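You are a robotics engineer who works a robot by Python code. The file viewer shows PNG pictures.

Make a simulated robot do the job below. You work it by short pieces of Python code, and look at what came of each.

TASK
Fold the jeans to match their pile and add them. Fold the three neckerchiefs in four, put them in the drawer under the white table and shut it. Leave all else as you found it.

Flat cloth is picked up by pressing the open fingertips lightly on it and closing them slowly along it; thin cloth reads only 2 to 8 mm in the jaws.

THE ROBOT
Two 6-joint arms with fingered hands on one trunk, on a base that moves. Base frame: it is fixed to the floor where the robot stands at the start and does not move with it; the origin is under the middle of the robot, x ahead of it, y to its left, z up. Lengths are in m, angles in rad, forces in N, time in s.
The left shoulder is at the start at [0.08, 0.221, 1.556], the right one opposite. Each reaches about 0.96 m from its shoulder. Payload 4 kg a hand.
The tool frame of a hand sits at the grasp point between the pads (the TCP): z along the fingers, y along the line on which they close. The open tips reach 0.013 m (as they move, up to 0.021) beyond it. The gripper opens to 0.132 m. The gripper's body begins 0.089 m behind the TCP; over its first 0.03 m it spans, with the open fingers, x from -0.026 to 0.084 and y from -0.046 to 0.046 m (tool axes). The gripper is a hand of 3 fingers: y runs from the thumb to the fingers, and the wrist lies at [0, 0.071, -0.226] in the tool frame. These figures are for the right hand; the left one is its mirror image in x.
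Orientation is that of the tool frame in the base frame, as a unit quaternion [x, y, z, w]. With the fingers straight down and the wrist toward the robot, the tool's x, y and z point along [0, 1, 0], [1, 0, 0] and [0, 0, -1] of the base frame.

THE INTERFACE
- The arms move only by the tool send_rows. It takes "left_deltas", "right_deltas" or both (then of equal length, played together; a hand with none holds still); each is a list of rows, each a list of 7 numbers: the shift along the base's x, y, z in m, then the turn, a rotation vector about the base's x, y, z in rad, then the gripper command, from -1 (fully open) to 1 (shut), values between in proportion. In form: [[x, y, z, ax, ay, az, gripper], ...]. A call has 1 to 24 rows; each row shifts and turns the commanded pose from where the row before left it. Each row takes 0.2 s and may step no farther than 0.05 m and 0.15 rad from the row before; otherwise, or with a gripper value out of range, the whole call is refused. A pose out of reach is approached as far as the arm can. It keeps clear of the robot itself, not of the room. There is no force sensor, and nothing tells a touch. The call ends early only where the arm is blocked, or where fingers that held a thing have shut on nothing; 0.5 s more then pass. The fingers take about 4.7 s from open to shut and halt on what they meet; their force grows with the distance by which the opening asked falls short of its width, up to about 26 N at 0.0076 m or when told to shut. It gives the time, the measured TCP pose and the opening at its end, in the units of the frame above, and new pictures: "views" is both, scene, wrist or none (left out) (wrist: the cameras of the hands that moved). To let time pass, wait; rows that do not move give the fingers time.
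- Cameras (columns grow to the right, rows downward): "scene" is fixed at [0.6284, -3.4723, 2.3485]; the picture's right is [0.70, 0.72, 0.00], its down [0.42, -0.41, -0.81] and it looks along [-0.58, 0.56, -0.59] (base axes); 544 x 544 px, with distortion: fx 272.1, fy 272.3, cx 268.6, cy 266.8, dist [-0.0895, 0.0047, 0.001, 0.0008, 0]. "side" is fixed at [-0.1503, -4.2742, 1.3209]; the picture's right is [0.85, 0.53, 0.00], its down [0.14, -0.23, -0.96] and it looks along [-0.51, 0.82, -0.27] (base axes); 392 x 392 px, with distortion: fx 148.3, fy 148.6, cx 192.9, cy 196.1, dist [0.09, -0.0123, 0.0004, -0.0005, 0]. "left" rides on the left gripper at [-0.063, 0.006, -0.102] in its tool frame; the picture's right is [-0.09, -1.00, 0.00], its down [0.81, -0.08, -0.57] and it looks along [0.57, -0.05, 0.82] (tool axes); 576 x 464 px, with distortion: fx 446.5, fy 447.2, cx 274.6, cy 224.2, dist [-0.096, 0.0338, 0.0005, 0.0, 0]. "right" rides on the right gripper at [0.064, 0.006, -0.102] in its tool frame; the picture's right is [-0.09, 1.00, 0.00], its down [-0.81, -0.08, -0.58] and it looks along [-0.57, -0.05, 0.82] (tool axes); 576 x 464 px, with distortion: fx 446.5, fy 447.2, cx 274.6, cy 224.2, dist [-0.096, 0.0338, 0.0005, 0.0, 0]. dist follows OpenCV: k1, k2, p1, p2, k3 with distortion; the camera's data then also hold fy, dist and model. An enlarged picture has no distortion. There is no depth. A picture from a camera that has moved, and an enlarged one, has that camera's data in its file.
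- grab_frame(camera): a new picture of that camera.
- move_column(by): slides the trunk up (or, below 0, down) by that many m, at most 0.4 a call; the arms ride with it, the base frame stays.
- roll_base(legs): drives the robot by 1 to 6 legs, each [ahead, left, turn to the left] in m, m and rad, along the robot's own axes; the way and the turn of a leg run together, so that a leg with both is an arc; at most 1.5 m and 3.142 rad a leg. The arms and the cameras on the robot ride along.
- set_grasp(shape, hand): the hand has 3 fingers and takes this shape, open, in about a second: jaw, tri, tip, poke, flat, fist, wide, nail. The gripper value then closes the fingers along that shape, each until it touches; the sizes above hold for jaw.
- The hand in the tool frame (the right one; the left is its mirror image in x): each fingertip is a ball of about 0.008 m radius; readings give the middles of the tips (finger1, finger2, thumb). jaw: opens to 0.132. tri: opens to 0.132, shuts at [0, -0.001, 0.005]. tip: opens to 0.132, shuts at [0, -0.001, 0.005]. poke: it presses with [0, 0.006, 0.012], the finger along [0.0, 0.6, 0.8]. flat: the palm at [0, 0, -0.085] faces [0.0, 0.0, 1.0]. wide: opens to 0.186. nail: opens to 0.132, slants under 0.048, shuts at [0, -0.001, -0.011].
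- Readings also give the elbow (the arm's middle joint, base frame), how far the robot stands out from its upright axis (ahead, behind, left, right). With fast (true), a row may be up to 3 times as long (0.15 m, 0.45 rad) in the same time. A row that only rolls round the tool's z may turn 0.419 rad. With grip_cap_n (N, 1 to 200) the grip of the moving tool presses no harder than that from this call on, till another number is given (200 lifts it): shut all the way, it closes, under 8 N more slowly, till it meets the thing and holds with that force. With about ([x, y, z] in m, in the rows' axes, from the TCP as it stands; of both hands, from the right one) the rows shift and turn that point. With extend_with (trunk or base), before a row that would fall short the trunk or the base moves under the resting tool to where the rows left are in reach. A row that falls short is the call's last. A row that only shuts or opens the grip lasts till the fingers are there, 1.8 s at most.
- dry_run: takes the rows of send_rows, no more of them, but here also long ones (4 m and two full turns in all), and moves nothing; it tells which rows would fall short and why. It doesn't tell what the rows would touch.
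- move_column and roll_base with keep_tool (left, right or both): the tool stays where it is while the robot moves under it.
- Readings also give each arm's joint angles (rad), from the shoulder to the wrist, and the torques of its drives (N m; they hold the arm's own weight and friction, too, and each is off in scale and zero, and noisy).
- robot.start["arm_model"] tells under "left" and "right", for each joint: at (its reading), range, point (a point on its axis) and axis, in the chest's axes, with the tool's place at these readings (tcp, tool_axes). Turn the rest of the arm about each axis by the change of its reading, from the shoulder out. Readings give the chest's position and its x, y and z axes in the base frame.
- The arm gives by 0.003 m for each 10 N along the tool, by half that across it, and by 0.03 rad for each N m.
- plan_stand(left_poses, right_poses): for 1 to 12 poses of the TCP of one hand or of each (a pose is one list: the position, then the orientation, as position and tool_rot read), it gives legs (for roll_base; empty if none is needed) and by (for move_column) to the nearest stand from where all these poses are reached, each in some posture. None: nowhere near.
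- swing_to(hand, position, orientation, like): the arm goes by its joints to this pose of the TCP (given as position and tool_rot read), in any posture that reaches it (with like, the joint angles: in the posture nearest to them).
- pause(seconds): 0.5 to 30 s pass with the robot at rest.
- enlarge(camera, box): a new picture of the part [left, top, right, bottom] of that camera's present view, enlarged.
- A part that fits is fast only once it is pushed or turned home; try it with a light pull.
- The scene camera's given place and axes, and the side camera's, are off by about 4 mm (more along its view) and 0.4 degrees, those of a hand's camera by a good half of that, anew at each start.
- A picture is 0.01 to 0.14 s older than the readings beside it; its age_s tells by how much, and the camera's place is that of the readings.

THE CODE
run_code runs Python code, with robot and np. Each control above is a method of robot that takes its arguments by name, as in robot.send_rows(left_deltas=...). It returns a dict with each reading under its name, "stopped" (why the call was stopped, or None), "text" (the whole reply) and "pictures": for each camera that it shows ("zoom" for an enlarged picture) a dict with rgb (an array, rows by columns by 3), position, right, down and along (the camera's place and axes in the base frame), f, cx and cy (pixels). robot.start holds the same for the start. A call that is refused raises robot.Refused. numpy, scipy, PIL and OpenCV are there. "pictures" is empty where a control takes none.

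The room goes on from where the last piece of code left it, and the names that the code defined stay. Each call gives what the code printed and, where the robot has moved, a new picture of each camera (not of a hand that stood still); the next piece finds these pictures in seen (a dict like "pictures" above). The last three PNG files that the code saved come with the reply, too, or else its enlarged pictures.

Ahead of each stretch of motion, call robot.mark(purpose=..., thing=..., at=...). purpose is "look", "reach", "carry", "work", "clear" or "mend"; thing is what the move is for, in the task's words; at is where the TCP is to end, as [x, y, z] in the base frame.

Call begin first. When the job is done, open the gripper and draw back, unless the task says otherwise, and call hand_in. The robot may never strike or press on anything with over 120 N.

Request:
begin()

```text
The code runs in /workdir/runs/start0.
clock: 0.0
left_position: [0.3618, 0.2043, 0.7805]
left_tool_rot: [0.707, 0.707, -0.001, -0.001]
left_grip_width: 0.1319
left_shape: jaw
left_fingertips: [[-0.0121, 0.0749, 0.0049], [0.0111, 0.0742, 0.0052], [0.0003, -0.075, 0.0042]]
left_joint angles: [-0.047, 0.047, 0.0, 1.096, 0.031, -1.84, 0.044]
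left_joint torques: [0.44, 8.07, -0.45, 6.11, 0.02, -0.56, -0.06]
left_elbow: [0.135, 0.218, 1.183]
right_position: [0.4592, -0.174, 0.8465]
right_tool_rot: [0.708, 0.707, -0.001, -0.001]
right_grip_width: 0.1319
right_shape: jaw
right_fingertips: [[0.0121, 0.0743, 0.0049], [-0.0117, 0.0744, 0.0049], [0.0001, -0.0752, 0.0044]]
right_joint angles: [-0.105, 0.257, 0.0, 1.038, 0.073, -1.988, 0.11]
right_joint torques: [0.21, 12.45, -0.07, 5.61, 0.16, -0.57, 0.04]
right_elbow: [0.211, -0.2071, 1.203]
trunk travel left (down, up): [-0.809, 0.031]
robot x, y, heading: [-0.001, -0.0, 0.003]
stands out: [0.59, 0.29, 0.3, 0.3]
chest position: [0.0032, 0.0001, 1.5561]
chest axes: [[1.0, 0.0, -0.0021], [0.0, 1.0, -0.0001], [0.0021, 0.0001, 1.0]]
at 0 s; pictures: scene, right, left, side
```

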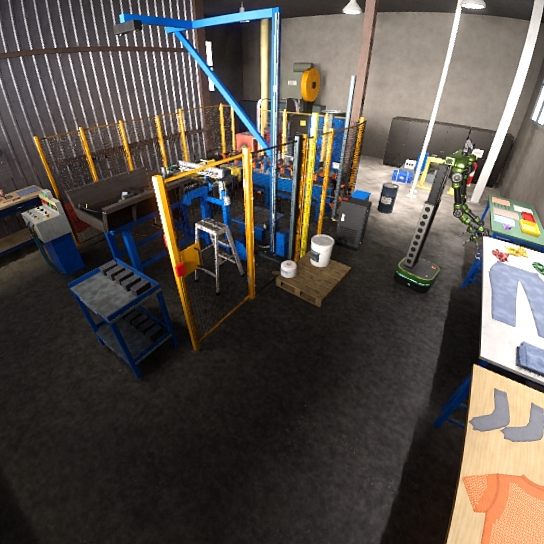

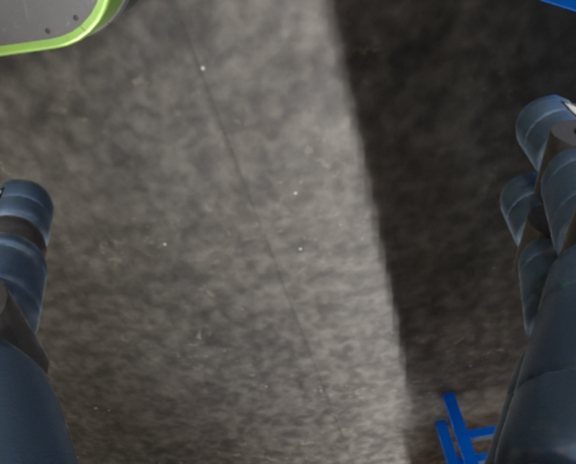

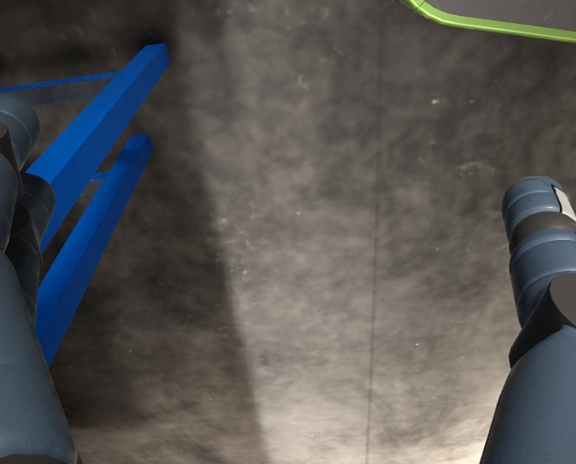

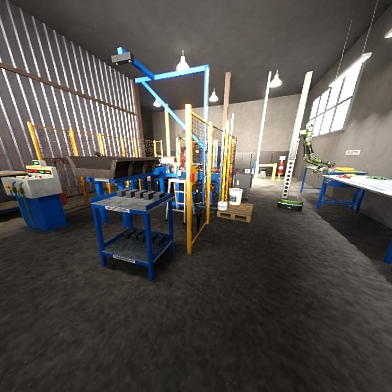

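```python
import numpy as np, cv2
from PIL import Image
print(robot.start.keys())
for k,v in robot.start['pictures'].items():
    print(k,{a:(b if a!='rgb' else b.shape) for a,b in v.items()})
print(robot.start['arm_model'])
z1=robot.enlarge(camera='scene',box=[454,220,544,310])
z2=robot.enlarge(camera='scene',box=[454,290,544,380])
z3=robot.enlarge(camera='side',box=[302,140,392,230])
print(z1['text'])
```

```text
dict_keys(['stopped', 'text', 'clock', 'left_position', 'left_tool_rot', 'left_grip_width', 'left_shape', 'left_fingertips', 'left_joint angles', 'left_joint torques', 'left_elbow', 'right_position', 'right_tool_rot', 'right_grip_width', 'right_shape', 'right_fingertips', 'right_joint angles', 'right_joint torques', 'right_elbow', 'trunk travel left (down, up)', 'robot x, y, heading', 'stands out', 'chest position', 'chest axes', 'pictures', 'arm_model'])
scene {'position': array([ 0.6284, -3.4723,  2.3485]), 'right': array([0.6968, 0.7172, 0.    ]), 'down': array([ 0.4231, -0.411 , -0.8075]), 'along': array([-0.5792,  0.5627, -0.5899]), 'f': 272.1, 'cx': 268.6, 'cy': 266.8, 'fy': 272.3, 'dist': array([-0.0895,  0.0047,  0.001 ,  0.0008,  0.    ]), 'model': 'radial', 'age_s': 0.086, 'rgb': (544, 544, 3)}
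right {'position': array([ 0.4655, -0.1103,  0.9485]), 'right': array([ 0.9956, -0.0937, -0.0014]), 'down': array([-0.0759, -0.8146,  0.575 ]), 'along': array([-0.055 , -0.5723, -0.8182]), 'f': 446.5, 'cx': 274.6, 'cy': 224.2, 'fy': 447.2, 'dist': array([-0.096 ,  0.0338,  0.0005,  0.    ,  0.    ]), 'model': 'radial', 'age_s': 0.099, 'rgb': (464, 576, 3)}
left {'position': array([0.3677, 0.1408, 0.8829]), 'right': array([-0.9957, -0.0929,  0.001 ]), 'down': array([-0.0754,  0.8145,  0.5753]), 'along': array([-0.0543,  0.5728, -0.8179]), 'f': 446.5, 'cx': 274.6, 'cy': 224.2, 'fy': 447.2, 'dist': array([-0.096 ,  0.0338,  0.0005,  0.    ,  0.    ]), 'model': 'radial', 'age_s': 0.088, 'rgb': (464, 576, 3)}
side {'position': array([-0.1503, -4.2742,  1.3209]), 'right': array([0.8504, 0.5261, 0.    ]), 'down': array([ 0.1431, -0.2313, -0.9623]), 'along': array([-0.5063,  0.8184, -0.272 ]), 'f': 148.3, 'cx': 192.9, 'cy': 196.1, 'fy': 148.6, 'dist': array([ 0.09  , -0.0123,  0.0004, -0.0005,  0.    ]), 'model': 'radial', 'age_s': 0.084, 'rgb': (392, 392, 3)}
{'left': {'at': [-0.04712, 0.04695, 0.0, 1.09607, 0.03176, -1.83923, 0.04433], 'range': [[-1.8675, 1.8675], [-1.15192, 2.16421], [0.0, 0.0], [0.03491, 2.56563], [-2.86234, 2.86234], [-2.00713, 2.00713], [-3.00197, 3.00197]], 'point': [[0.0765, 0.2207, 0.1039], [0.0768, 0.2207, 0.0003], [0.0823, 0.2205, -0.112], [0.133, 0.2181, -0.3724], [0.2169, 0.2142, -0.4521], [0.4285, 0.2042, -0.5482], [0.3836, 0.2042, -0.6019]], 'axis': [[-0.0021, -0.0001, 1.0], [-0.0471, -0.9989, -0.0002], [0.0, 0.0, 0.0], [-0.0471, -0.9989, -0.0002], [-0.9098, 0.0428, 0.4129], [-0.0339, -0.999, 0.0288], [0.6403, 0.0004, 0.7682]], 'slides': [False, False, False, False, False, False, False], 'tcp': [0.3585, 0.2041, -0.774], 'tool_axes': [[-0.0001, 1.0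, -0.0004], [1.0, 0.0001, 0.0033], [0.0033, -0.0004, -1.0]]}, 'right': {'at': [-0.10402, 0.25587, 0.0, 1.03847, 0.07365, -1.98758, 0.11083], 'range': [[-1.8675, 1.8675], [-1.15192, 2.16421], [0.0, 0.0], [0.03491, 2.56563], [-2.86234, 2.86234], [-2.00713, 2.00713], [-3.00197, 3.00197]], 'point': [[0.0765, -0.221, 0.1039], [0.0768, -0.221, 0.0003], [0.1053, -0.218, -0.1085], [0.2084, -0.2073, -0.3526], [0.303, -0.1974, -0.4188], [0.5256, -0.1742, -0.4818], [0.4808, -0.1741, -0.5356]], 'axis': [[0.0021, 0.0001, -1.0], [0.1038, -0.9946, 0.0001], [0.0, 0.0, 0.0], [0.1038, -0.9946, 0.0001], [0.9574, 0.0999, -0.2709], [0.0837, -0.994, -0.0707], [-0.6403, 0.0007, -0.7681]], 'slides': [False, False, False, False, False, False, False], 'tcp': [0.4557, -0.1741, -0.7076], 'tool_axes': [[0.0013, 1.0, -0.0001], [1.0, -0.0013, 0.0032], [0.0032, -0.0001, -1.0]]}}
4.73 times; it has an f, cx and cy of its own
at 0 s; pictures: 002_zoom.png, 003_zoom.png, 004_zoom.png
```

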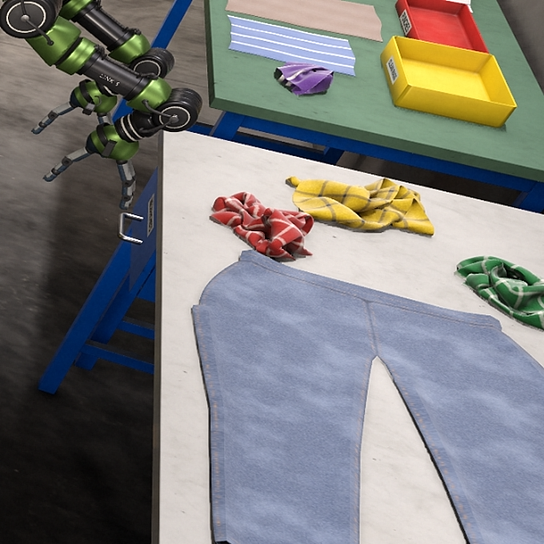

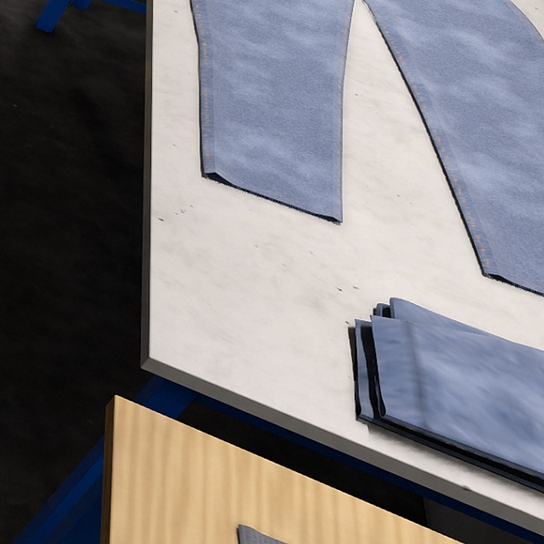

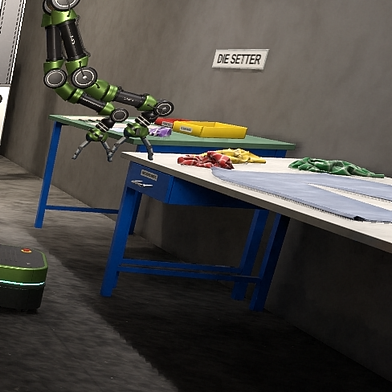

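```python
import json,os
def ray(p,u,v):
    f=p['f']; fy=p.get('fy',f)
    if 'dist' in p and p['dist'] is not None:
        K=np.array([[f,0,p['cx']],[0,fy,p['cy']],[0,0,1.]])
        xy=cv2.undistortPointsIter(np.array([[[u,v]]],float),K,np.array(p['dist'],float),None,None,(cv2.TERM_CRITERIA_COUNT|cv2.TERM_CRITERIA_EPS,100,1e-9))[0,0]
    else: xy=((u-p['cx'])/f,(v-p['cy'])/fy)
    d=np.array(p['along'])+xy[0]*np.array(p['right'])+xy[1]*np.array(p['down'])
    return np.array(p['position'],float),d/np.linalg.norm(d)
def onz(p,u,v,z):
    o,d=ray(p,u,v); return o+d*(z-o[2])/d[2]
def proj(p,P):
    P=np.array(P,float); d=P-np.array(p['position'])
    Z=d@np.array(p['along'])
    x=d@np.array(p['right'])/Z; y=d@np.array(p['down'])/Z
    if 'dist' in p and p['dist'] is not None:
        k1,k2,p1,p2,k3=p['dist']; r2=x*x+y*y
        s=1+k1*r2+k2*r2*r2+k3*r2**3
        x,y=x*s+2*p1*x*y+p2*(r2+2*x*x), y*s+p1*(r2+2*y*y)+2*p2*x*y
        bad=(r2>4.5)
    else: bad=np.zeros_like(Z,bool)
    u=p['cx']+p['f']*x; v=p['cy']+p.get('fy',p['f'])*y
    bad=bad|(Z<=0)
    return np.stack([np.where(bad,-1e4,u),np.where(bad,-1e4,v)],-1)
def tri(obs):
    A=np.zeros((3,3));b=np.zeros(3);R=[]
    for p,u,v in obs:
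        o,d=ray(p,u,v);M=np.eye(3)-np.outer(d,d);A+=M;b+=M@o;R.append((o,M))
    X=np.linalg.solve(A,b)
    return X,[round(float(np.linalg.norm(M@(X-o))),4) for o,M in R]
def zoom(cam,box):
    return robot.enlarge(camera=cam,box=[int(b) for b in box])['pictures']['zoom']
def save(im,name):
    Image.fromarray(np.ascontiguousarray(im).astype(np.uint8)).save(name)
Z1=z1['pictures']['zoom'];Z2=z2['pictures']['zoom'];Z3=z3['pictures']['zoom']
print({k:v for k,v in Z1.items() if k!='rgb'})
print(tri([(Z1,163,131),(Z3,122,152)]))
za=zoom('side',[312,160,357,205]); zb=zoom('side',[347,155,392,200]); zc=zoom('scene',[494,330,544,380])
```

```text
{'position': array([ 0.6284, -3.4723,  2.3485]), 'right': array([0.6968, 0.7172, 0.    ]), 'down': array([ 0.4231, -0.411 , -0.8075]), 'along': array([-0.5792,  0.5627, -0.5899]), 'f': 1286.2, 'cx': -915.5, 'cy': 283.6, 'age_s': 0.086}
(array([0.48220661, 0.30791599, 0.81224061]), [0.0066, 0.0066])
at 0 s; pictures: 005_zoom.png, 006_zoom.png, 007_zoom.png
```

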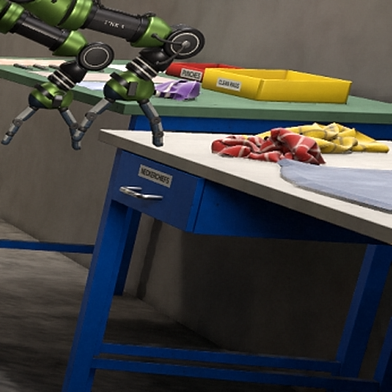

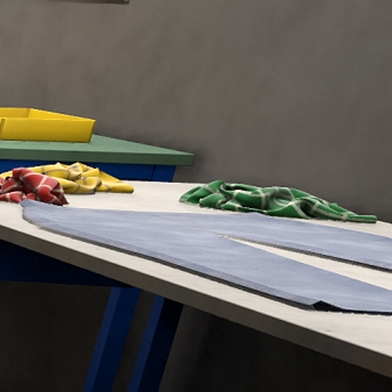

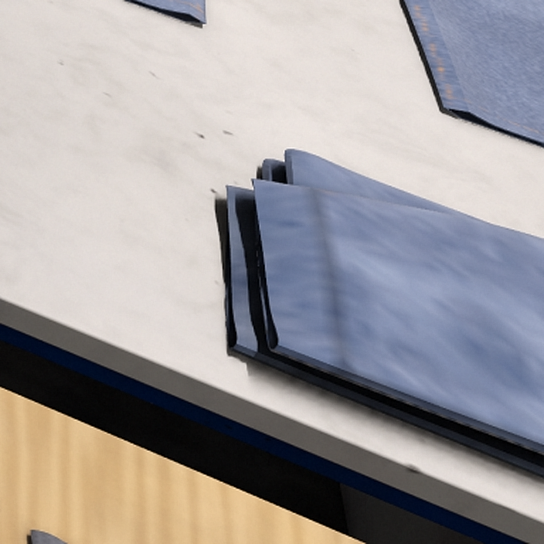

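```python
print(tri([(Z1,163,131),(za,100,130)]))
print('crotch',tri([(Z1,377,356),(zb,218,235)]))
print('hem',tri([(Z2,203,173),(zb,310,306)]))
print('yellow tip',tri([(Z1,433,234),(zb,133,189)]))
print('green',tri([(Z1,457,270),(zb,180,201)]))
for nm,P in [('R',robot.start['right_position']),('L',robot.start['left_position'])]:
    print(nm,proj(Z1,P),proj(za,P))
for z in (0.75,0.8,0.85):
    print(z,onz(Z1,163,131,z),onz(Z2,150,357,z),onz(za,100,130,z))
```

```text
(array([0.4813089 , 0.31059644, 0.81167317]), [0.0075, 0.0075])
crotch (array([ 0.97737348, -0.42442975,  0.81276173]), [0.0014, 0.0014])
hem (array([ 0.86633985, -1.21352182,  0.81930275]), [0.0005, 0.0005])
yellow tip (array([0.99326716, 0.15990711, 0.82542082]), [0.0043, 0.0043])
green (array([1.0448532 , 0.04435403, 0.81740371]), [0.0062, 0.0062])
R [102.43444975 186.53445384] [125.08578009 141.23434843]
L [ 85.89509565 137.45276691] [ 48.13381177 145.09108843]
0.75 [0.48242751 0.45151207 0.75      ] [ 0.90405138 -1.60909672  0.75      ] [0.55580828 0.90537477 0.75      ]
0.8 [0.48699343 0.32877788 0.8       ] [ 0.89542919 -1.66737646  0.8       ] [0.4939666  0.45174237 0.8       ]
0.85 [0.49155935 0.20604369 0.85      ] [ 0.886807  -1.7256562  0.85     ] [ 0.43212492 -0.00189004  0.85      ]
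at 0 s; pictures: none, as the robot has not moved
```

```python
def topview(pics,x0,x1,y0,y1,z,res=0.002,grid=0.1,F=None):
    # image: up = +x , left = +y   (optionally in frame F=(origin,angle))
    xs=np.arange(x1,x0,-res); ys=np.arange(y1,y0,-res)
    Y,X=np.meshgrid(ys,xs)
    if F is not None:
        o,a=F; Xw=o[0]+X*np.cos(a)-Y*np.sin(a); Yw=o[1]+X*np.sin(a)+Y*np.cos(a)
    else: Xw,Yw=X,Y
    P=np.stack([Xw,Yw,np.full_like(X,z)],-1)
    out=np.zeros(X.shape+(3,),np.uint8)
    for p in pics:
        uv=proj(p,P).astype(np.float32); h,w=p['rgb'].shape[:2]
        m=(uv[...,0]>=0)&(uv[...,0]<=w-1)&(uv[...,1]>=0)&(uv[...,1]<=h-1)
        im=cv2.remap(p['rgb'],uv[...,0],uv[...,1],cv2.INTER_CUBIC)
        out[m]=im[m]
    if grid:
        ov=out.copy()
        for gx in np.arange(np.ceil(x0/grid-1e-6)*grid,x1,grid):
            r=int(round((x1-gx)/res)); cv2.line(ov,(0,r),(out.shape[1],r),(0,255,255),1)
        for gy in np.arange(np.ceil(y0/grid-1e-6)*grid,y1,grid):
            c=int(round((y1-gy)/res)); cv2.line(ov,(c,0),(c,out.shape[0]),(0,255,255),1)
        out=cv2.addWeighted(out,0.7,ov,0.3,0)
        for gx in np.arange(np.ceil(x0/grid-1e-6)*grid,x1,grid):
            r=int(round((x1-gx)/res)); cv2.putText(out,'%.2f'%gx,(2,r-2),0,0.4,(255,0,255),1)
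        for gy in np.arange(np.ceil(y0/grid-1e-6)*grid,y1,grid):
            c=int(round((y1-gy)/res)); cv2.putText(out,'%.2f'%gy,(c+2,12),0,0.4,(255,0,255),1)
    return out
def scene_tiles(boxes=None):
    if boxes is None: boxes=[[474,225,544,295],[474,270,544,340],[474,315,544,385]]
    return [zoom('scene',b) for b in boxes]
T0=scene_tiles()
tv=topview([robot.start['pictures']['scene']]+T0,0.3,1.7,-2.0,0.8,0.812,0.002)
save(tv,'top.png')
```

```text
at 0 s; pictures: top.png
```

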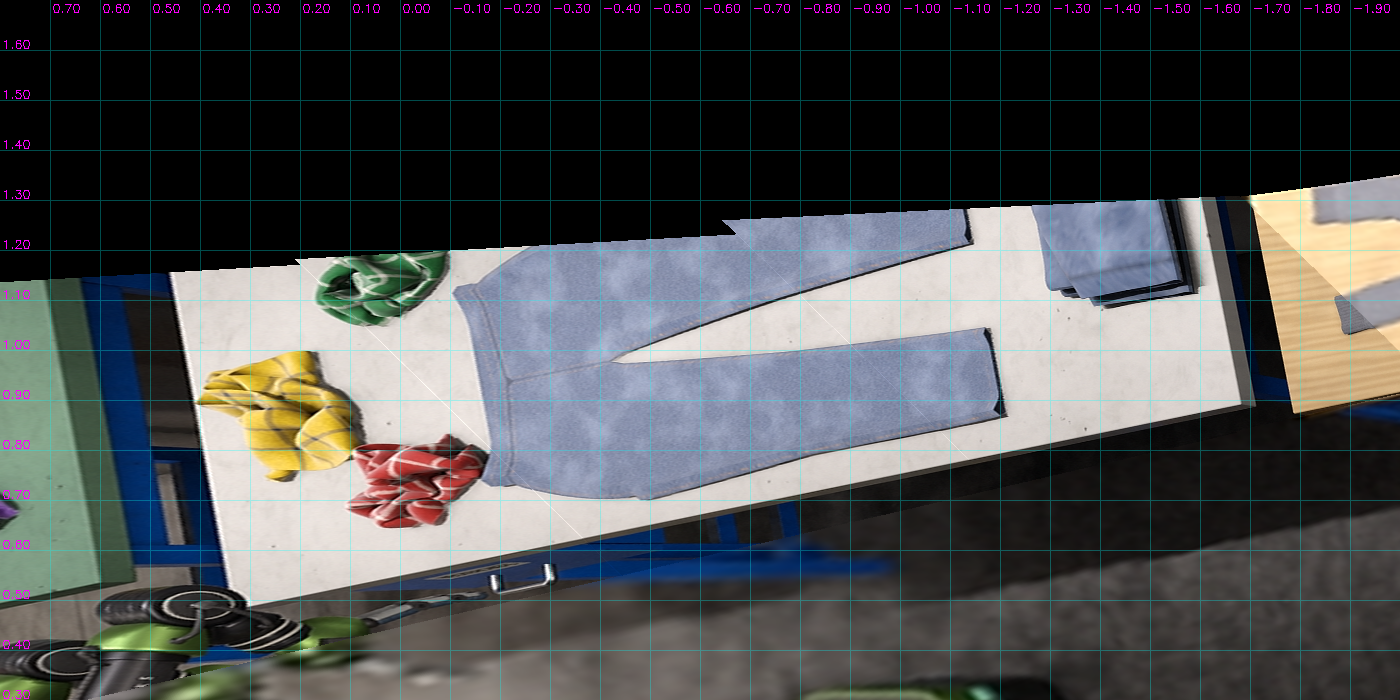

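```python
TA=np.radians(11.53); TO=np.array([0.487,0.31]); FT=(TO,TA); ZT=0.812
eu=np.array([np.cos(TA),np.sin(TA),0]); ev=np.array([-np.sin(TA),np.cos(TA),0]); ez=np.array([0,0,1.])
def W(u,v,z): return np.array([TO[0],TO[1],0])+u*eu+v*ev+z*ez
def Tt(P):
    d=np.array(P)-np.array([TO[0],TO[1],0]); return np.array([d@eu,d@ev,d[2]])
tv=topview([robot.start['pictures']['scene']]+T0,-0.2,1.2,-2.2,0.2,ZT,0.002,F=FT)
save(tv,'top.png')
S0=[zoom('side',b) for b in ([322,160,362,200],[352,160,392,200])]
tv=topview([robot.start['pictures']['side']]+S0,-0.2,1.2,-2.2,0.2,ZT,0.002,F=FT)
save(tv,'top2.png')
```

```text
at 0 s; pictures: top.png, top2.png
```

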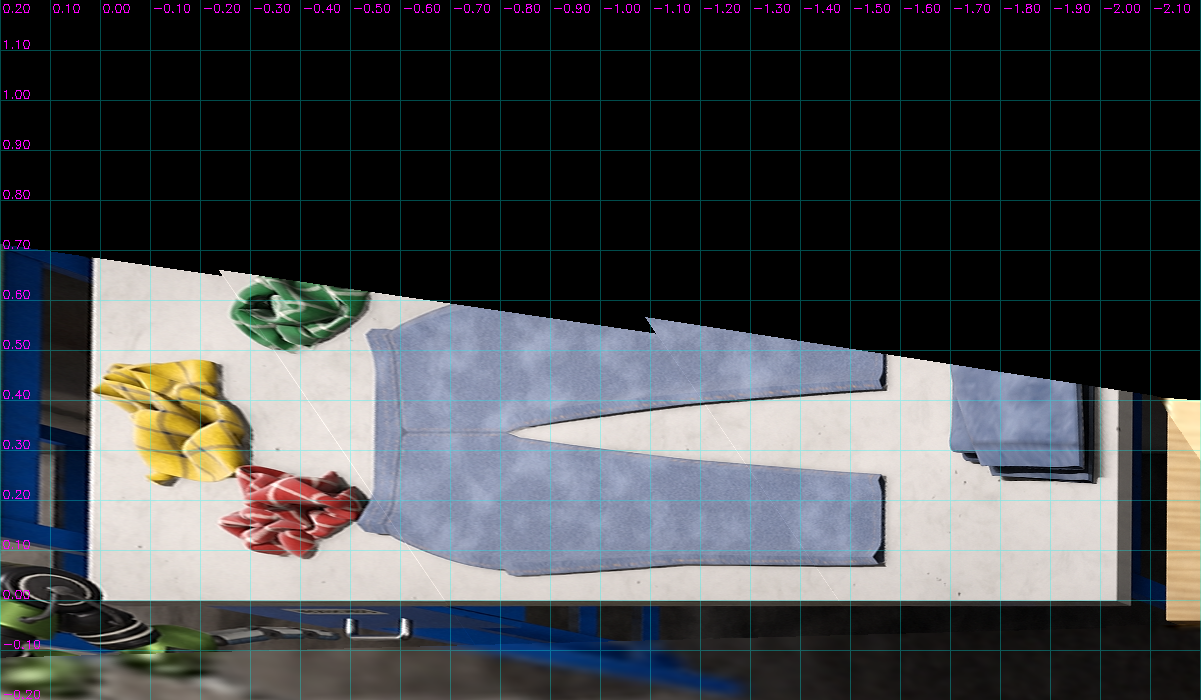

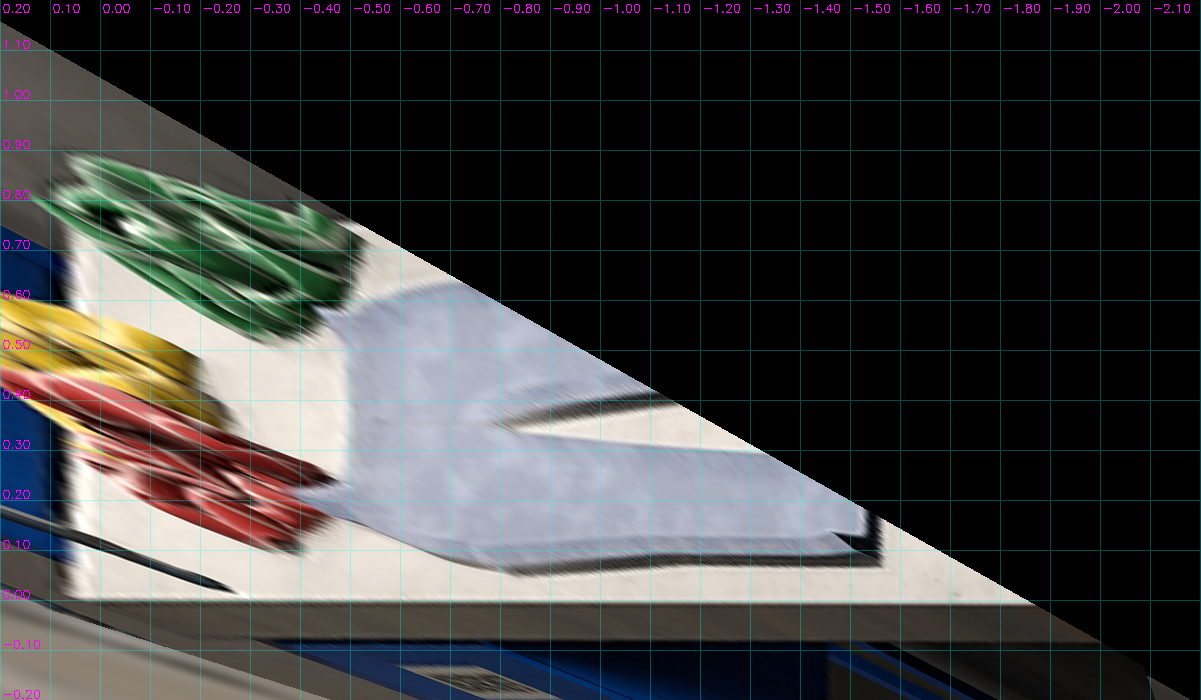

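```python
a=zoom('side',[262,115,362,215]); b=zoom('scene',[375,145,525,295]); c=zoom('side',[316,170,346,200])
```

```text
at 0 s; pictures: 013_zoom.png, 014_zoom.png, 015_zoom.png
```

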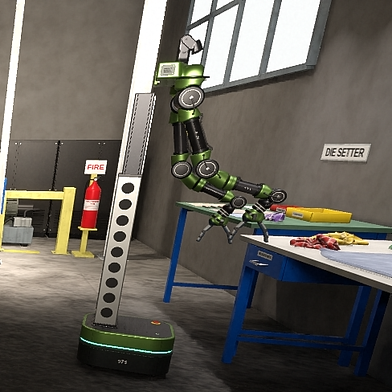

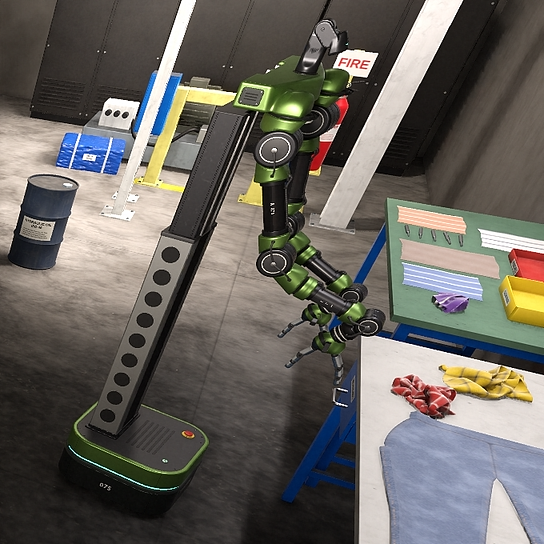

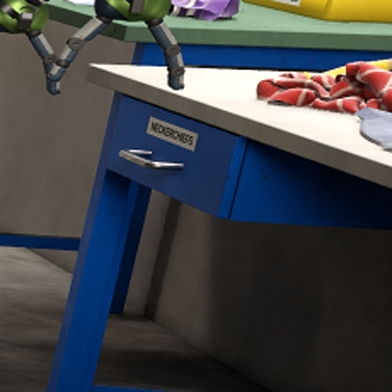

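```python
from scipy.spatial.transform import Rotation as Rot
from scipy.optimize import least_squares
def onu(p,px,py,u):
    o,d=ray(p,px,py); ot=Tt(o); dt=np.array([d@eu,d@ev,d[2]]); return ot+dt*(u-ot[0])/dt[0]
X,e=tri([(Z1,122,214),(c,122,153)]);print('handle far end',Tt(X),e)
X,e=tri([(Z1,121,237),(c,155,165)]);print('handle near end',Tt(X),e)
X,e=tri([(Z1,141,219),(c,149,154)]);print('handle far root',Tt(X),e)
X,e=tri([(Z1,141,242),(c,181,167)]);print('handle near root',Tt(X),e)
for nm,px in dict(tl=(123,96),bl=(108,168),tr=(238,137),br=(219,217),corner=(90,66),cornerlow=(86,82),legl=(113,93)).items():
    print(nm,[onu(c,*px,u).round(3) for u in (0.0,0.02,0.04)])
X,e=tri([(b,286,498),(a,226,363)]);print('leg foot',Tt(X),e)
AM=robot.start['arm_model']
def fk(hand,q):
    m=AM[hand]; R=np.eye(3); t=np.zeros(3); pts=[]
    for i in range(7):
        ax=np.array(m['axis'][i]); pt=np.array(m['point'][i])
        pts.append(R@pt+t)
        if np.linalg.norm(ax)<0.5: continue
        Ri=Rot.from_rotvec(ax/np.linalg.norm(ax)*(q[i]-m['at'][i])).as_matrix()
        ti=pt-Ri@pt
        t=R@ti+t; R=R@Ri
    return R@np.array(m['tcp'])+t, R@np.array(m['tool_axes']).T, pts
for h in ('left','right'):
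    print(fk(h,robot.start[h+'_joint angles'])[:2])
    print(fk(h,[0]*7))
```

```text
handle far end [-0.03698422 -0.27696986  0.70491275] [0.0021, 0.0021]
handle near end [-0.0367351  -0.39942784  0.70750459] [0.0011, 0.0011]
handle far root [-4.44565653e-04 -2.77576139e-01  7.05350670e-01] [0.0027, 0.0027]
handle near root [ 0.00161513 -0.39054904  0.70456943] [0.0022, 0.0022]
tl [array([ 0.   , -0.125,  0.78 ]), array([ 0.02 , -0.07 ,  0.773]), array([ 0.04 , -0.015,  0.766])]
bl [array([ 0.   , -0.131,  0.657]), array([ 0.02 , -0.076,  0.649]), array([ 0.04 , -0.021,  0.64 ])]
tr [array([ 0.   , -0.545,  0.78 ]), array([ 0.02 , -0.496,  0.773]), array([ 0.04 , -0.446,  0.766])]
br [array([ 0.   , -0.548,  0.657]), array([ 0.02 , -0.498,  0.648]), array([ 0.04 , -0.449,  0.64 ])]
corner [array([-0.   ,  0.032,  0.81 ]), array([0.02 , 0.089, 0.803]), array([0.04 , 0.146, 0.797])]
cornerlow [array([0.   , 0.033, 0.781]), array([0.02 , 0.09 , 0.774]), array([0.04 , 0.147, 0.767])]
legl [array([ 0.   , -0.085,  0.779]), array([ 0.02 , -0.029,  0.772]), array([0.04 , 0.027, 0.765])]
leg foot [ 0.05405297 -0.01062969  0.02401794] [0.0026, 0.0026]
(array([ 0.35834621,  0.2042887 , -0.7739501 ]), array([[ 3.69009071e-04,  1.00000215e+00,  2.54322490e-03],
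       [ 1.00000001e+00, -3.70601502e-04,  1.05542069e-04],
       [ 1.06810300e-04,  2.54322543e-03, -1.00000229e+00]]))
(array([ 0.16952413,  0.22079388, -0.93481032]), array([[-9.33192424e-05,  7.64715577e-01,  6.44376443e-01],
       [ 1.00000006e+00, -5.08513115e-05,  2.03274013e-04],
       [ 1.87613928e-04,  6.44376430e-01, -7.64715639e-01]]), [array([0.0765, 0.2207, 0.1039]), array([0.0768004 , 0.22070389, 0.0003    ]), array([ 0.07702789,  0.22075208, -0.11213454]), array([ 0.11550929,  0.22071729, -0.37462947]), array([ 0.07783515,  0.2207683 , -0.48411539]), array([ 0.07827482,  0.22075195, -0.71673004]), array([ 0.07830997,  0.22078624, -0.78672788])])
(array([ 0.45620392, -0.17375125, -0.70726108]), array([[-5.23086972e-04,  9.99999688e-01,  3.50459473e-03],
       [ 1.00000070e+00,  5.23325374e-04, -1.53501373e-04],
       [-1.59494852e-04,  3.50438690e-03, -9.99998972e-01]]))
(array([ 0.16959063, -0.22085455, -0.93468521]), array([[ 1.07568253e-05,  7.64743068e-01,  6.44344163e-01],
       [ 1.00000084e+00, -1.07957255e-04,  1.15215216e-04],
       [ 1.54282567e-04,  6.44344596e-01, -7.64742334e-01]]), [array([ 0.0765, -0.221 ,  0.1039]), array([ 0.07679848, -0.2210085 ,  0.0003    ]), array([ 0.07698717, -0.22095879, -0.11221068]), array([ 0.11548796, -0.22096408, -0.37459703]), array([ 0.07776368, -0.22091617, -0.48417115]), array([ 0.07824551, -0.22091448, -0.71667441]), array([ 0.07843207, -0.22086097, -0.78668478])])
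at 0 s; pictures: none, as the robot has not moved
```

```python
R0=np.array([[0,1,0],[1,0,0],[0,0,-1.]])   # columns tool x,y,z (standard), in table axes
RT=Rot.from_euler('z',TA).as_matrix()
def ori(yaw=0,fwd=0,lft=0):
    """tool rotation in table axes: yaw about vertical, then fingers tilted forward (+u) by fwd and to the left (+v) by lft (deg)"""
    return Rot.from_rotvec(np.radians([lft,-fwd,0])).as_matrix()@Rot.from_euler('z',yaw,degrees=True).as_matrix()@R0
JI=[0,1,3,4,5,6]
def _rod(a,th):
    K=np.array([[0,-a[2],a[1]],[a[2],0,-a[0]],[-a[1],a[0],0]]); return np.eye(3)+np.sin(th)*K+(1-np.cos(th))*K@K
_M={h:dict(ax=[np.array(AM[h]['axis'][i])/np.linalg.norm(AM[h]['axis'][i]) for i in JI],pt=[np.array(AM[h]['point'][i]) for i in JI],at=np.array(AM[h]['at'])[JI],
           tcp=np.array(AM[h]['tcp']),Rt=Rot.from_matrix(np.array(AM[h]['tool_axes']).T).as_matrix(),lo=np.array(AM[h]['range'])[JI,0],hi=np.array(AM[h]['range'])[JI,1]) for h in AM}
def fk6(h,q):
    m=_M[h];R=np.eye(3);t=np.zeros(3);P=[];A=[]
    for i in range(6):
        P.append(R@m['pt'][i]+t);A.append(R@m['ax'][i])
        Ri=_rod(m['ax'][i],q[i]-m['at'][i]); t=R@(m['pt'][i]-Ri@m['pt'][i])+t; R=R@Ri
    return R@m['tcp']+t,R@m['Rt'],np.array(P),np.array(A)
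def ik6(h,p,R,q0,it=40,clip=False):
    q=np.array(q0,float);m=_M[h]
    for k in range(it):
        x,Rc,P,A=fk6(h,q)
        e=np.r_[p-x,0.3*Rot.from_matrix(R@Rc.T).as_rotvec()]
        if np.linalg.norm(e)<1e-4: break
        J=np.vstack([np.cross(A,x-P).T,0.3*A.T])
        dq=J.T@np.linalg.solve(J@J.T+1e-4*np.eye(6),e)
        n=np.abs(dq).max()
        q+=dq*min(1,0.4/n)
        if clip: q=np.clip(q,m['lo'],m['hi'])
    return q,np.linalg.norm(e)
def margin(h,q):
    m=_M[h]; mg=np.minimum(q-m['lo'],m['hi']-q); mg[2]=min(q[2]-0.35,m['hi'][2]-q[2]); return mg
def to_chest(st,p,R):
    """st=(u,v,heading rel. table,chest z); p,R in table axes"""
    Rz=Rot.from_euler('z',-st[2]).as_matrix()
    return Rz@(np.array(p)-np.array([st[0],st[1],st[3]]))-np.array([0.004,0,0]),Rz@R
def slerp(Ra,Rb,t): return Rot.from_rotvec(t*Rot.from_matrix(Rb@Ra.T).as_rotvec()).as_matrix()@Ra
def track(h,st,poses,q0,verbose=True):
    """follow poses (table axes) from joint vector q0; returns joints and the worst margin"""
    q=np.array(q0,float); x,Rc,_,_=fk6(h,q); out=[];worst=9
    for p,R in poses:
        pc,Rn=to_chest(st,p,R)
        n=int(max(np.linalg.norm(pc-x)/0.04,Rot.from_matrix(Rn@Rc.T).magnitude()/0.12))+1
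        w=9;wi=0;em=0;smin=9
        for k in range(1,n+1):
            q,e=ik6(h,x+(pc-x)*k/n,slerp(Rc,Rn,k/n),q); mg=margin(h,q); em=max(em,e); smin=min(smin,abs(q[4]))
            if mg.min()<w: w=mg.min();wi=mg.argmin()
        x,Rc=pc,Rn; out.append(q.copy())
        if em>2e-3: w=-1
        worst=min(worst,w)
        P=fk6(h,q)[2]
        if verbose: print(h[0],np.round(p,3),'q',np.round(q,2),'mg %.2f j%d'%(w,wi),'wr %.2f'%smin,'elb z %.2f'%(P[2,2]+st[3]),'ERR' if em>2e-3 else '')
    return out,worst
qL0=np.array(robot.start['left_joint angles'])[JI]; qR0=np.array(robot.start['right_joint angles'])[JI]
def allik(h,st,p,R,n=40):
    pc,Rc=to_chest(st,p,R); m=_M[h]; sols=[]; rng=np.random.default_rng(0)
    for k in range(n):
        q,e=ik6(h,pc,Rc,rng.uniform(m['lo'],m['hi']),60,True)
        if e<1e-3 and not any(np.abs(q-s).max()<0.05 for s in sols): sols.append(q)
    return sols
for cz in (1.556,1.42):
  st=(-0.05,-1.06,0,cz)
  for yaw in (0,45,90,-45,-90,180):
    print('cz',cz,'yaw',yaw)
    for p in ([0.58,-1.53,0.82],[0.33,-1.53,1.05],[0.08,-1.53,0.82]):
        print('   ',p,[(np.round(s,2).tolist(),round(margin('right',s).min(),2)) for s in allik('right',st,p,ori(yaw),16)])
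```

```text
cz 1.556 yaw 0
    [0.58, -1.53, 0.82] []
    [0.33, -1.53, 1.05] []
    [0.08, -1.53, 0.82] [([1.13, -0.21, 1.48, 2.52, 1.61, 2.1], np.float64(0.34)), ([1.13, -0.21, 1.48, -0.62, -1.61, -1.04], np.float64(0.39))]
cz 1.556 yaw 45
    [0.58, -1.53, 0.82] []
    [0.33, -1.53, 1.05] []
    [0.08, -1.53, 0.82] [([1.11, -0.34, 1.59, 2.4, 1.12, 1.54], np.float64(0.47)), ([1.11, -0.34, 1.59, -0.75, -1.12, -1.6], np.float64(0.75))]
cz 1.556 yaw 90
    [0.58, -1.53, 0.82] []
    [0.33, -1.53, 1.05] [([0.54, -0.06, 2.02, 2.56, 1.56, 0.92], np.float64(0.31))]
    [0.08, -1.53, 0.82] [([1.31, -0.43, 1.65, 2.82, 0.56, 0.48], np.float64(0.05)), ([-1.83, -1.13, 1.65, 0.18, -1.21, 0.14], np.float64(0.03)), ([1.31, -0.43, 1.65, -0.32, -0.56, -2.66], np.float64(0.34))]
cz 1.556 yaw -45
    [0.58, -1.53, 0.82] []
    [0.33, -1.53, 1.05] []
    [0.08, -1.53, 0.82] [([1.25, -0.11, 1.39, 2.83, 1.91, 2.67], np.float64(0.04)), ([1.25, -0.11, 1.39, -0.31, -1.91, -0.48], np.float64(0.1))]
cz 1.556 yaw -90
    [0.58, -1.53, 0.82] []
    [0.33, -1.53, 1.05] []
    [0.08, -1.53, 0.82] [([1.42, -0.08, 1.37, 0.1, -1.97, 0.16], np.float64(0.03))]
cz 1.556 yaw 180
    [0.58, -1.53, 0.82] []
    [0.33, -1.53, 1.05] [([0.83, -0.08, 2.04, -2.65, 1.46, -0.76], np.float64(0.22)), ([0.83, -0.08, 2.04, 0.5, -1.46, 2.39], np.float64(0.52))]
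    [0.08, -1.53, 0.82] [([1.66, -0.27, 1.54, -2.44, 1.39, -1.84], np.float64(0.21)), ([1.66, -0.27, 1.54, 0.71, -1.39, 1.3], np.float64(0.21))]
cz 1.42 yaw 0
    [0.58, -1.53, 0.82] []
    [0.33, -1.53, 1.05] []
    [0.08, -1.53, 0.82] [([1.12, -0.28, 1.95, 2.47, 1.93, 1.86], np.float64(0.08)), ([1.12, -0.28, 1.95, -0.67, -1.93, -1.28], np.float64(0.08))]
cz 1.42 yaw 45
    [0.58, -1.53, 0.82] []
    [0.33, -1.53, 1.05] []
    [0.08, -1.53, 0.82] [([1.11, -0.43, 2.06, 2.47, 1.41, 1.28], np.float64(0.39)), ([1.11, -0.43, 2.06, -0.67, -1.41, -1.86], np.float64(0.51))]
cz 1.42 yaw 90
    [0.58, -1.53, 0.82] [([0.31, 0.6, 0.82, 2.44, 1.26, 1.42], np.float64(0.42))]
    [0.33, -1.53, 1.05] [([0.54, 0.13, 2.26, 2.52, 1.91, 0.67], np.float64(0.1))]
    [0.08, -1.53, 0.82] [([1.31, -0.53, 2.12, -0.22, -0.92, -2.81], np.float64(0.2))]
cz 1.42 yaw -45
    [0.58, -1.53, 0.82] []
    [0.33, -1.53, 1.05] []
    [0.08, -1.53, 0.82] []
cz 1.42 yaw -90
    [0.58, -1.53, 0.82] []
    [0.33, -1.53, 1.05] []
    [0.08, -1.53, 0.82] []
cz 1.42 yaw 180
    [0.58, -1.53, 0.82] [([0.48, 0.46, 1.06, -2.76, 0.92, -0.62], np.float64(0.1)), ([0.48, 0.46, 1.06, 0.38, -0.92, 2.52], np.float64(0.48))]
    [0.33, -1.53, 1.05] [([0.83, 0.1, 2.29, -2.63, 1.84, -0.55], np.float64(0.17)), ([0.83, 0.1, 2.29, 0.51, -1.84, 2.59], np.float64(0.17))]
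    [0.08, -1.53, 0.82] [([1.66, -0.35, 2.01, -2.44, 1.69, -1.59], np.float64(0.21)), ([1.66, -0.35, 2.01, 0.7, -1.69, 1.56], np.float64(0.21))]
at 0 s; pictures: none, as the robot has not moved
```

```python
import time
def best_track(h,st,poses,neg=True):
    b=(-9,None)
    for s in allik(h,st,*poses[0],n=14):
        if neg and s[4]>0: continue
        o,w=track(h,st,poses,s,False)
        if w>b[0]: b=(w,o)
    return b
t0=time.time()
for su in (-0.15,-0.05,0.03):
  for cz in (1.42,1.5):
    st=(su,-1.06,0,cz); row=[]
    for yaw in (45,70,90,135,180):
        poses=[([0.58,-1.53,0.82],ori(yaw)),([0.5,-1.53,0.95],ori(yaw,10)),([0.33,-1.53,1.0],ori(yaw,25)),([0.08,-1.53,0.83],ori(yaw,40))]
        row.append((yaw,round(best_track('right',st,poses)[0],2)))
    print(su,cz,row)
print(time.time()-t0)
```

```text
-0.15 1.42 [(45, -9), (70, -9), (90, -9), (135, -9), (180, -9)]
-0.15 1.5 [(45, -9), (70, -9), (90, -9), (135, -9), (180, -9)]
-0.05 1.42 [(45, -9), (70, -9), (90, -9), (135, -9), (180, np.float64(-0.25))]
-0.05 1.5 [(45, -9), (70, -9), (90, -9), (135, -9), (180, np.float64(-0.25))]
0.03 1.42 [(45, np.float64(-0.31)), (70, -9), (90, -9), (135, -9), (180, np.float64(-0.45))]
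0.03 1.5 [(45, np.float64(-0.31)), (70, -9), (90, -9), (135, -9), (180, np.float64(-0.45))]
3.843482255935669
at 0 s; pictures: none, as the robot has not moved
```

```python
def wrap(a): return (a+np.pi)%(2*np.pi)-np.pi
def allik(h,st,p,R,n=None,lim=True):
    pc,Rc=to_chest(st,p,R); m=_M[h]; sols=[]
    # wrist centre
    x0,Rt0,P0,_=fk6(h,np.zeros(6)); wt=Rt0.T@(P0[4]-x0); wc=pc+Rc@wt; d=wc-P0[1]
    sg=1 if h=='left' else -1
    q1=sg*np.arctan2(d[1],d[0])
    for q4 in (0.3,-1.5,1.5):
      for q6 in (0,2.,-2.):
        q,e=ik6(h,pc,Rc,[q1,0.2,1.4,q4,-1.2,q6],40)
        if e<1e-3:
            q=wrap(q)
            if q[2]<0.2 or abs(wrap(q[0]-q1))>1: continue
            q2=wrap(q*np.array([1,1,1,1,-1,1])+np.array([0,0,0,np.pi,0,np.pi]))
            return [s for s in (q,q2) if (not lim) or margin(h,s).min()>-0.0]
    return []
for su in (-0.15,-0.05,0.03):
  for cz in (1.42,1.5):
    st=(su,-1.06,0,cz); row=[]
    for yaw in (20,45,70,90,135,180):
        poses=[([0.58,-1.53,0.82],ori(yaw)),([0.5,-1.53,0.95],ori(yaw,10)),([0.33,-1.53,1.0],ori(yaw,25)),([0.08,-1.53,0.83],ori(yaw,30))]
        row.append((yaw,round(float(best_track('right',st,poses)[0]),2)))
    print(su,cz,row)
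st=(-0.05,-1.06,0,1.45)
yaw=90
poses=[([0.58,-1.53,0.82],ori(yaw)),([0.5,-1.53,0.95],ori(yaw,10)),([0.33,-1.53,1.0],ori(yaw,25)),([0.08,-1.53,0.83],ori(yaw,30))]
for s in allik('right',st,*poses[0],lim=False): track('right',st,poses,s)
```

```text
-0.15 1.42 [(20, -9.0), (45, -9.0), (70, -9.0), (90, -9.0), (135, -9.0), (180, -9.0)]
-0.15 1.5 [(20, -9.0), (45, -9.0), (70, -9.0), (90, -9.0), (135, -9.0), (180, -9.0)]
-0.05 1.42 [(20, -9.0), (45, -9.0), (70, 0.03), (90, -0.51), (135, -1.35), (180, -0.17)]
-0.05 1.5 [(20, -9.0), (45, -9.0), (70, -9.0), (90, -9.0), (135, -1.56), (180, -0.17)]
0.03 1.42 [(20, -0.26), (45, -0.17), (70, -0.31), (90, -0.73), (135, -1.44), (180, -0.39)]
0.03 1.5 [(20, -9.0), (45, -0.17), (70, -0.45), (90, -0.91), (135, -1.64), (180, -0.39)]
r [ 0.58 -1.53  0.82] q [ 0.31  0.66  0.63 -0.73 -1.16 -1.63] mg 0.28 j2 wr 1.16 elb z 1.18 
r [ 0.5  -1.53  0.95] q [ 0.39  0.25  1.65 -0.58 -1.47 -1.97] mg 0.54 j4 wr 1.28 elb z 1.10 
r [ 0.33 -1.53  1.  ] q [ 0.72 -0.23  2.29 -0.28 -1.31 -2.17] mg 0.27 j2 wr 1.31 elb z 1.08 
r [ 0.08 -1.53  0.83] q [ 1.92 -0.5   1.95  0.76 -0.99 -3.57] mg -0.57 j5 wr 0.85 elb z 1.10 
r [ 0.58 -1.53  0.82] q [0.31 0.66 0.63 2.41 1.16 1.52] mg 0.28 j2 wr 1.16 elb z 1.18 
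r [ 0.5  -1.53  0.95] q [0.39 0.25 1.65 2.56 1.47 1.17] mg 0.30 j3 wr 1.28 elb z 1.10 
r [ 0.33 -1.53  1.  ] q [ 0.72 -0.23  2.29  2.86  1.31  0.98] mg 0.01 j3 wr 1.31 elb z 1.08 
r [ 0.08 -1.53  0.83] q [ 1.92 -0.5   1.95  3.9   0.99 -0.43] mg -1.04 j3 wr 0.85 elb z 1.10
at 0 s; pictures: none, as the robot has not moved
```

```python
from scipy.interpolate import PchipInterpolator
S=dict(robot.start)
HS=('left','right')
grip={'left':-1.0,'right':-1.0}
cmd={}
LOG=[]
def meas(h): return Tt(S[h+'_position']), RT.T@Rot.from_quat(S[h+'_tool_rot']).as_matrix()
def sync(hs=HS):
    for h in hs: cmd[h]=meas(h)
def stand():
    x,y,th=S['robot x, y, heading']; c=S['chest position']; t=Tt([x,y,0]); return (t[0],t[1],th-TA,c[2])
def qnow(h): return np.array(S[h+'_joint angles'])[JI]
def upd(r):
    for k,v in r.items():
        if k!='pictures': S[k]=v
    LOG.append({k:v for k,v in r.items() if k not in('pictures','text')})
    if r.get('stopped'): print('STOPPED:',r['stopped'])
    return r
def show():
    print('t %.1f stand'%S['clock'],np.round(stand(),3))
    for h in HS:
        p,R=meas(h); print(' ',h,'p',p.round(4),'z',R[:,2].round(2),'y',R[:,1].round(2),'w',S[h+'_grip_width'],'dcmd',((p-cmd[h][0])*1000).round(1),'q',qnow(h).round(2))
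def g_of(w): return float(np.clip(1-2*w/0.132,-1,1))
def mark(purpose,thing,p): robot.mark(purpose=purpose,thing=thing,at=[float(x) for x in W(*p)])
def plan(left=None,right=None,v=0.045,w=0.13,ease=True,nmin=2):
    """waypoints (p,R[,g]) per hand in table axes -> sampled poses"""
    wp={h:x for h,x in (('left',left),('right',right)) if x}
    n=len(next(iter(wp.values()))); P={};Rs={};G={}
    for h,x in wp.items():
        assert len(x)==n
        P[h]=[np.array(cmd[h][0])];Rs[h]=[cmd[h][1]];G[h]=[grip[h]]
        for a in x:
            P[h].append(np.array(a[0],float)); Rs[h].append(Rs[h][-1] if len(a)<2 or a[1] is None else a[1]); G[h].append(a[2] if len(a)>2 else G[h][-1])
    vs=v if hasattr(v,'__len__') else [v]*n
    d=[max(max(np.linalg.norm(P[h][i+1]-P[h][i])/vs[i],Rot.from_matrix(Rs[h][i+1]@Rs[h][i].T).magnitude()/w,1e-3) for h in wp) for i in range(n)]
    T=np.r_[0,np.cumsum(d)]
    N=max(nmin,int(np.ceil(T[-1]+(1 if ease else 0))))
    while True:
        if ease and N>3:
            wt=np.ones(N); wt[0]=wt[-1]=0.5
        else: wt=np.ones(N)
        ts=np.cumsum(wt)/wt.sum()*T[-1]; out={}; ok=True
        for h in wp:
            ps=PchipInterpolator(T,np.array(P[h]))(np.minimum(ts,T[-1])); seq=[]
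            pp,Rp=cmd[h]
            for t,p in zip(ts,ps):
                i=min(np.searchsorted(T,t-1e-9)-1,n-1); i=max(i,0); R=slerp(Rs[h][i],Rs[h][i+1],min(1,(t-T[i])/(T[i+1]-T[i])))
                if np.linalg.norm(p-pp)>0.0495 or Rot.from_matrix(R@Rp.T).magnitude()>0.148: ok=False
                seq.append((p,R,G[h][i+1])); pp,Rp=p,R
            out[h]=seq
        if ok: return out
        N+=1
def check(seqs,st=None,verbose=True,q0=None):
    st=st or stand(); res={}
    for h,seq in seqs.items():
        q=qnow(h) if q0 is None else q0[h]; worst=(9,0,0); wr=9; el=9; dq=0
        for k,(p,R,g) in enumerate(seq):
            qn,e=ik6(h,*to_chest(st,p,R),q); mg=margin(h,qn); dq=max(dq,np.abs(qn-q).max()); q=qn
            m=mg.min() if e<2e-3 else -1
            if m<worst[0]: worst=(m,k,mg.argmin())
            wr=min(wr,abs(q[4])); el=min(el,fk6(h,q)[2][2,2]+st[3])
        res[h]=(worst[0],q)
        if verbose: print('check',h,'rows',len(seq),'margin %.2f at row %d joint %d'%worst,'wrist %.2f elbow z %.2f dq %.2f'%(wr,el,dq),'q_end',q.round(2))
    return res
def rows_of(h,seq):
    pp,Rp=cmd[h];rows=[]
    for p,R,g in seq:
        rows.append([*map(float,RT@(p-pp)),*map(float,RT@Rot.from_matrix(R@Rp.T).as_rotvec()),float(g)]); pp,Rp=p,R
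    return rows
def run(seqs,force=False,views='none',**kw):
    res=check(seqs,verbose=False)
    if not force and min(x[0] for x in res.values())<0.02:
        check(seqs); raise RuntimeError('path outside limits')
    n=len(next(iter(seqs.values()))); r=None
    k=int(np.ceil(n/24)); cuts=np.linspace(0,n,k+1).round().astype(int)
    for a,b in zip(cuts[:-1],cuts[1:]):
        args={h+'_deltas':rows_of(h,s[a:b]) for h,s in seqs.items()}
        r=upd(robot.send_rows(**args,views=views if b==n else 'none',**kw))
        for h,s in seqs.items(): cmd[h]=(s[b-1][0],s[b-1][1]); grip[h]=s[b-1][2]
        if r.get('stopped'):
            print(r['text']); sync(list(seqs)); raise RuntimeError('stopped')
    return r
def go(left=None,right=None,v=0.045,w=0.13,ease=True,nmin=2,**kw): return run(plan(left,right,v,w,ease,nmin),**kw)
def drive(u,v,th=0,keep=None):
    st=stand(); d=Rot.from_euler('z',-st[2]).as_matrix()@np.array([u-st[0],v-st[1],0])
    kw={'keep_tool':keep} if keep else {}
    r=upd(robot.roll_base(legs=[[float(d[0]),float(d[1]),float(th-st[2])]],**kw)); sync(); return r
def column(z,keep=None):
    kw={'keep_tool':keep} if keep else {}
    r=upd(robot.move_column(by=float(z-stand()[3]),**kw)); sync(); return r
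def from_chest(st,p,R):
    Rz=Rot.from_euler('z',st[2]).as_matrix(); return Rz@(p+np.array([0.004,0,0]))+np.array([st[0],st[1],st[3]]),Rz@R
def restand(p,R,sa,sb): return from_chest(sb,*to_chest(sa,p,R))
sync(); show()
stJ=(-0.08,-1.07,0,1.556)
for z in (1.1,1.15,1.2):
  for yaw,f,l in ((45,0,0),(60,0,0),(45,10,10),(30,15,10),(10,25,10),(0,30,10)):
    print(z,yaw,f,l,[(s.round(2).tolist(),round(float(margin('right',s).min()),2)) for s in allik('right',stJ,[0.32,-1.58,z],ori(yaw,f,l),lim=False) if s[4]<0])
```

```text
t 0.0 stand [-0.54  -0.206 -0.198  1.556]
  left p [-0.1438 -0.0785  0.7805] z [-0.  0. -1.] y [ 0.98 -0.2  -0.  ] w 0.1319 dcmd [0. 0. 0.] q [-0.05  0.05  1.1   0.03 -1.84  0.04]
  right p [-0.124  -0.4687  0.8465] z [-0.  0. -1.] y [ 0.98 -0.2  -0.  ] w 0.1319 dcmd [0. 0. 0.] q [-0.1   0.26  1.04  0.07 -1.99  0.11]
1.1 45 0 0 [([0.58, 0.22, 1.84, -0.8, -2.07, -1.75], -0.06)]
1.1 60 0 0 [([0.57, 0.18, 1.9, -0.75, -1.92, -1.94], 0.09)]
1.1 45 10 10 [([0.71, 0.21, 1.88, -0.52, -2.07, -1.75], -0.06)]
1.1 30 15 10 [([0.75, 0.22, 1.87, -0.45, -2.18, -1.52], -0.17)]
1.1 10 25 10 [([0.84, 0.2, 1.89, -0.21, -2.28, -1.16], -0.27)]
1.1 0 30 10 [([0.89, 0.19, 1.89, -0.05, -2.31, -0.98], -0.3)]
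1.15 45 0 0 [([0.58, 0.28, 1.92, -0.86, -2.16, -1.87], -0.15)]
1.15 60 0 0 [([0.57, 0.24, 1.98, -0.79, -2.02, -2.05], -0.01)]
1.15 45 10 10 [([0.71, 0.27, 1.96, -0.56, -2.19, -1.83], -0.18)]
1.15 30 15 10 [([0.74, 0.28, 1.95, -0.5, -2.3, -1.6], -0.3)]
1.15 10 25 10 [([0.84, 0.26, 1.96, -0.24, -2.41, -1.21], -0.41)]
1.15 0 30 10 [([0.89, 0.25, 1.97, -0.06, -2.45, -0.99], -0.44)]
1.2 45 0 0 [([0.57, 0.35, 1.98, -0.94, -2.24, -2.0], -0.24)]
1.2 60 0 0 [([0.57, 0.31, 2.04, -0.85, -2.11, -2.17], -0.11)]
1.2 45 10 10 [([0.71, 0.35, 2.02, -0.63, -2.3, -1.93], -0.3)]
1.2 30 15 10 [([0.74, 0.36, 2.01, -0.57, -2.42, -1.7], -0.41)]
1.2 10 25 10 [([0.84, 0.34, 2.02, -0.28, -2.55, -1.26], -0.54)]
1.2 0 30 10 [([0.89, 0.32, 2.03, -0.08, -2.59, -1.01], -0.58)]
at 0 s; pictures: none, as the robot has not moved
```

```python
CAM={}
for h in HS:
    pc=robot.start['pictures'][h]; Rm=Rot.from_quat(robot.start[h+'_tool_rot']).as_matrix(); p0=np.array(robot.start[h+'_position'])
    CAM[h]=dict(pos=Rm.T@(pc['position']-p0),right=Rm.T@pc['right'],down=Rm.T@pc['down'],along=Rm.T@pc['along'])
def vcam(h,p,R):
    Rw=RT@R; c=CAM[h]; b=robot.start['pictures'][h]
    return dict(position=W(*p)+Rw@c['pos'],right=Rw@c['right'],down=Rw@c['down'],along=Rw@c['along'],f=b['f'],fy=b['fy'],cx=b['cx'],cy=b['cy'],dist=b['dist'])
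def sees(h,p,R,pts): return proj(vcam(h,p,R),[W(*x) for x in pts]).round(0)
pile=[(0.24,-1.70,0.84),(0.24,-1.97,0.84),(0.76,-1.70,0.84),(0.76,-1.97,0.84),(0.6,-1.56,0.82)]
for p,yaw,f,l in (([0.32,-1.62,1.15],75,0,-15),([0.30,-1.65,1.15],80,-5,-20),([0.28,-1.65,1.2],80,0,-20),([0.30,-1.66,1.15],85,-5,-15)):
    print(p,yaw,f,l,[(s.round(2).tolist(),round(float(margin('right',s).min()),2)) for s in allik('right',stJ,p,ori(yaw,f,l),lim=False) if s[4]<0])
    print(sees('right',p,ori(yaw,f,l),pile).tolist())
```

```text
[0.32, -1.62, 1.15] 75 0 -15 [([0.55, 0.14, 2.02, -0.88, -1.67, -2.16], 0.34)]
[[242.0, -95.0], [17.0, 16.0], [385.0, 329.0], [220.0, 334.0], [481.0, 218.0]]
[0.3, -1.65, 1.15] 80 -5 -20 [([0.58, 0.12, 2.0, -0.94, -1.55, -2.26], 0.46)]
[[334.0, -53.0], [93.0, 20.0], [404.0, 379.0], [234.0, 358.0], [521.0, 282.0]]
[0.28, -1.65, 1.2] 80 0 -20 [([0.64, 0.12, 2.18, -0.86, -1.59, -2.36], 0.39)]
[[345.0, -70.0], [114.0, -1.0], [407.0, 325.0], [249.0, 312.0], [512.0, 234.0]]
[0.3, -1.66, 1.15] 85 -5 -15 [([0.64, 0.16, 1.99, -0.81, -1.55, -2.4], 0.46)]
[[317.0, -43.0], [59.0, 11.0], [362.0, 386.0], [190.0, 367.0], [477.0, 291.0]]
at 0 s; pictures: none, as the robot has not moved
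```

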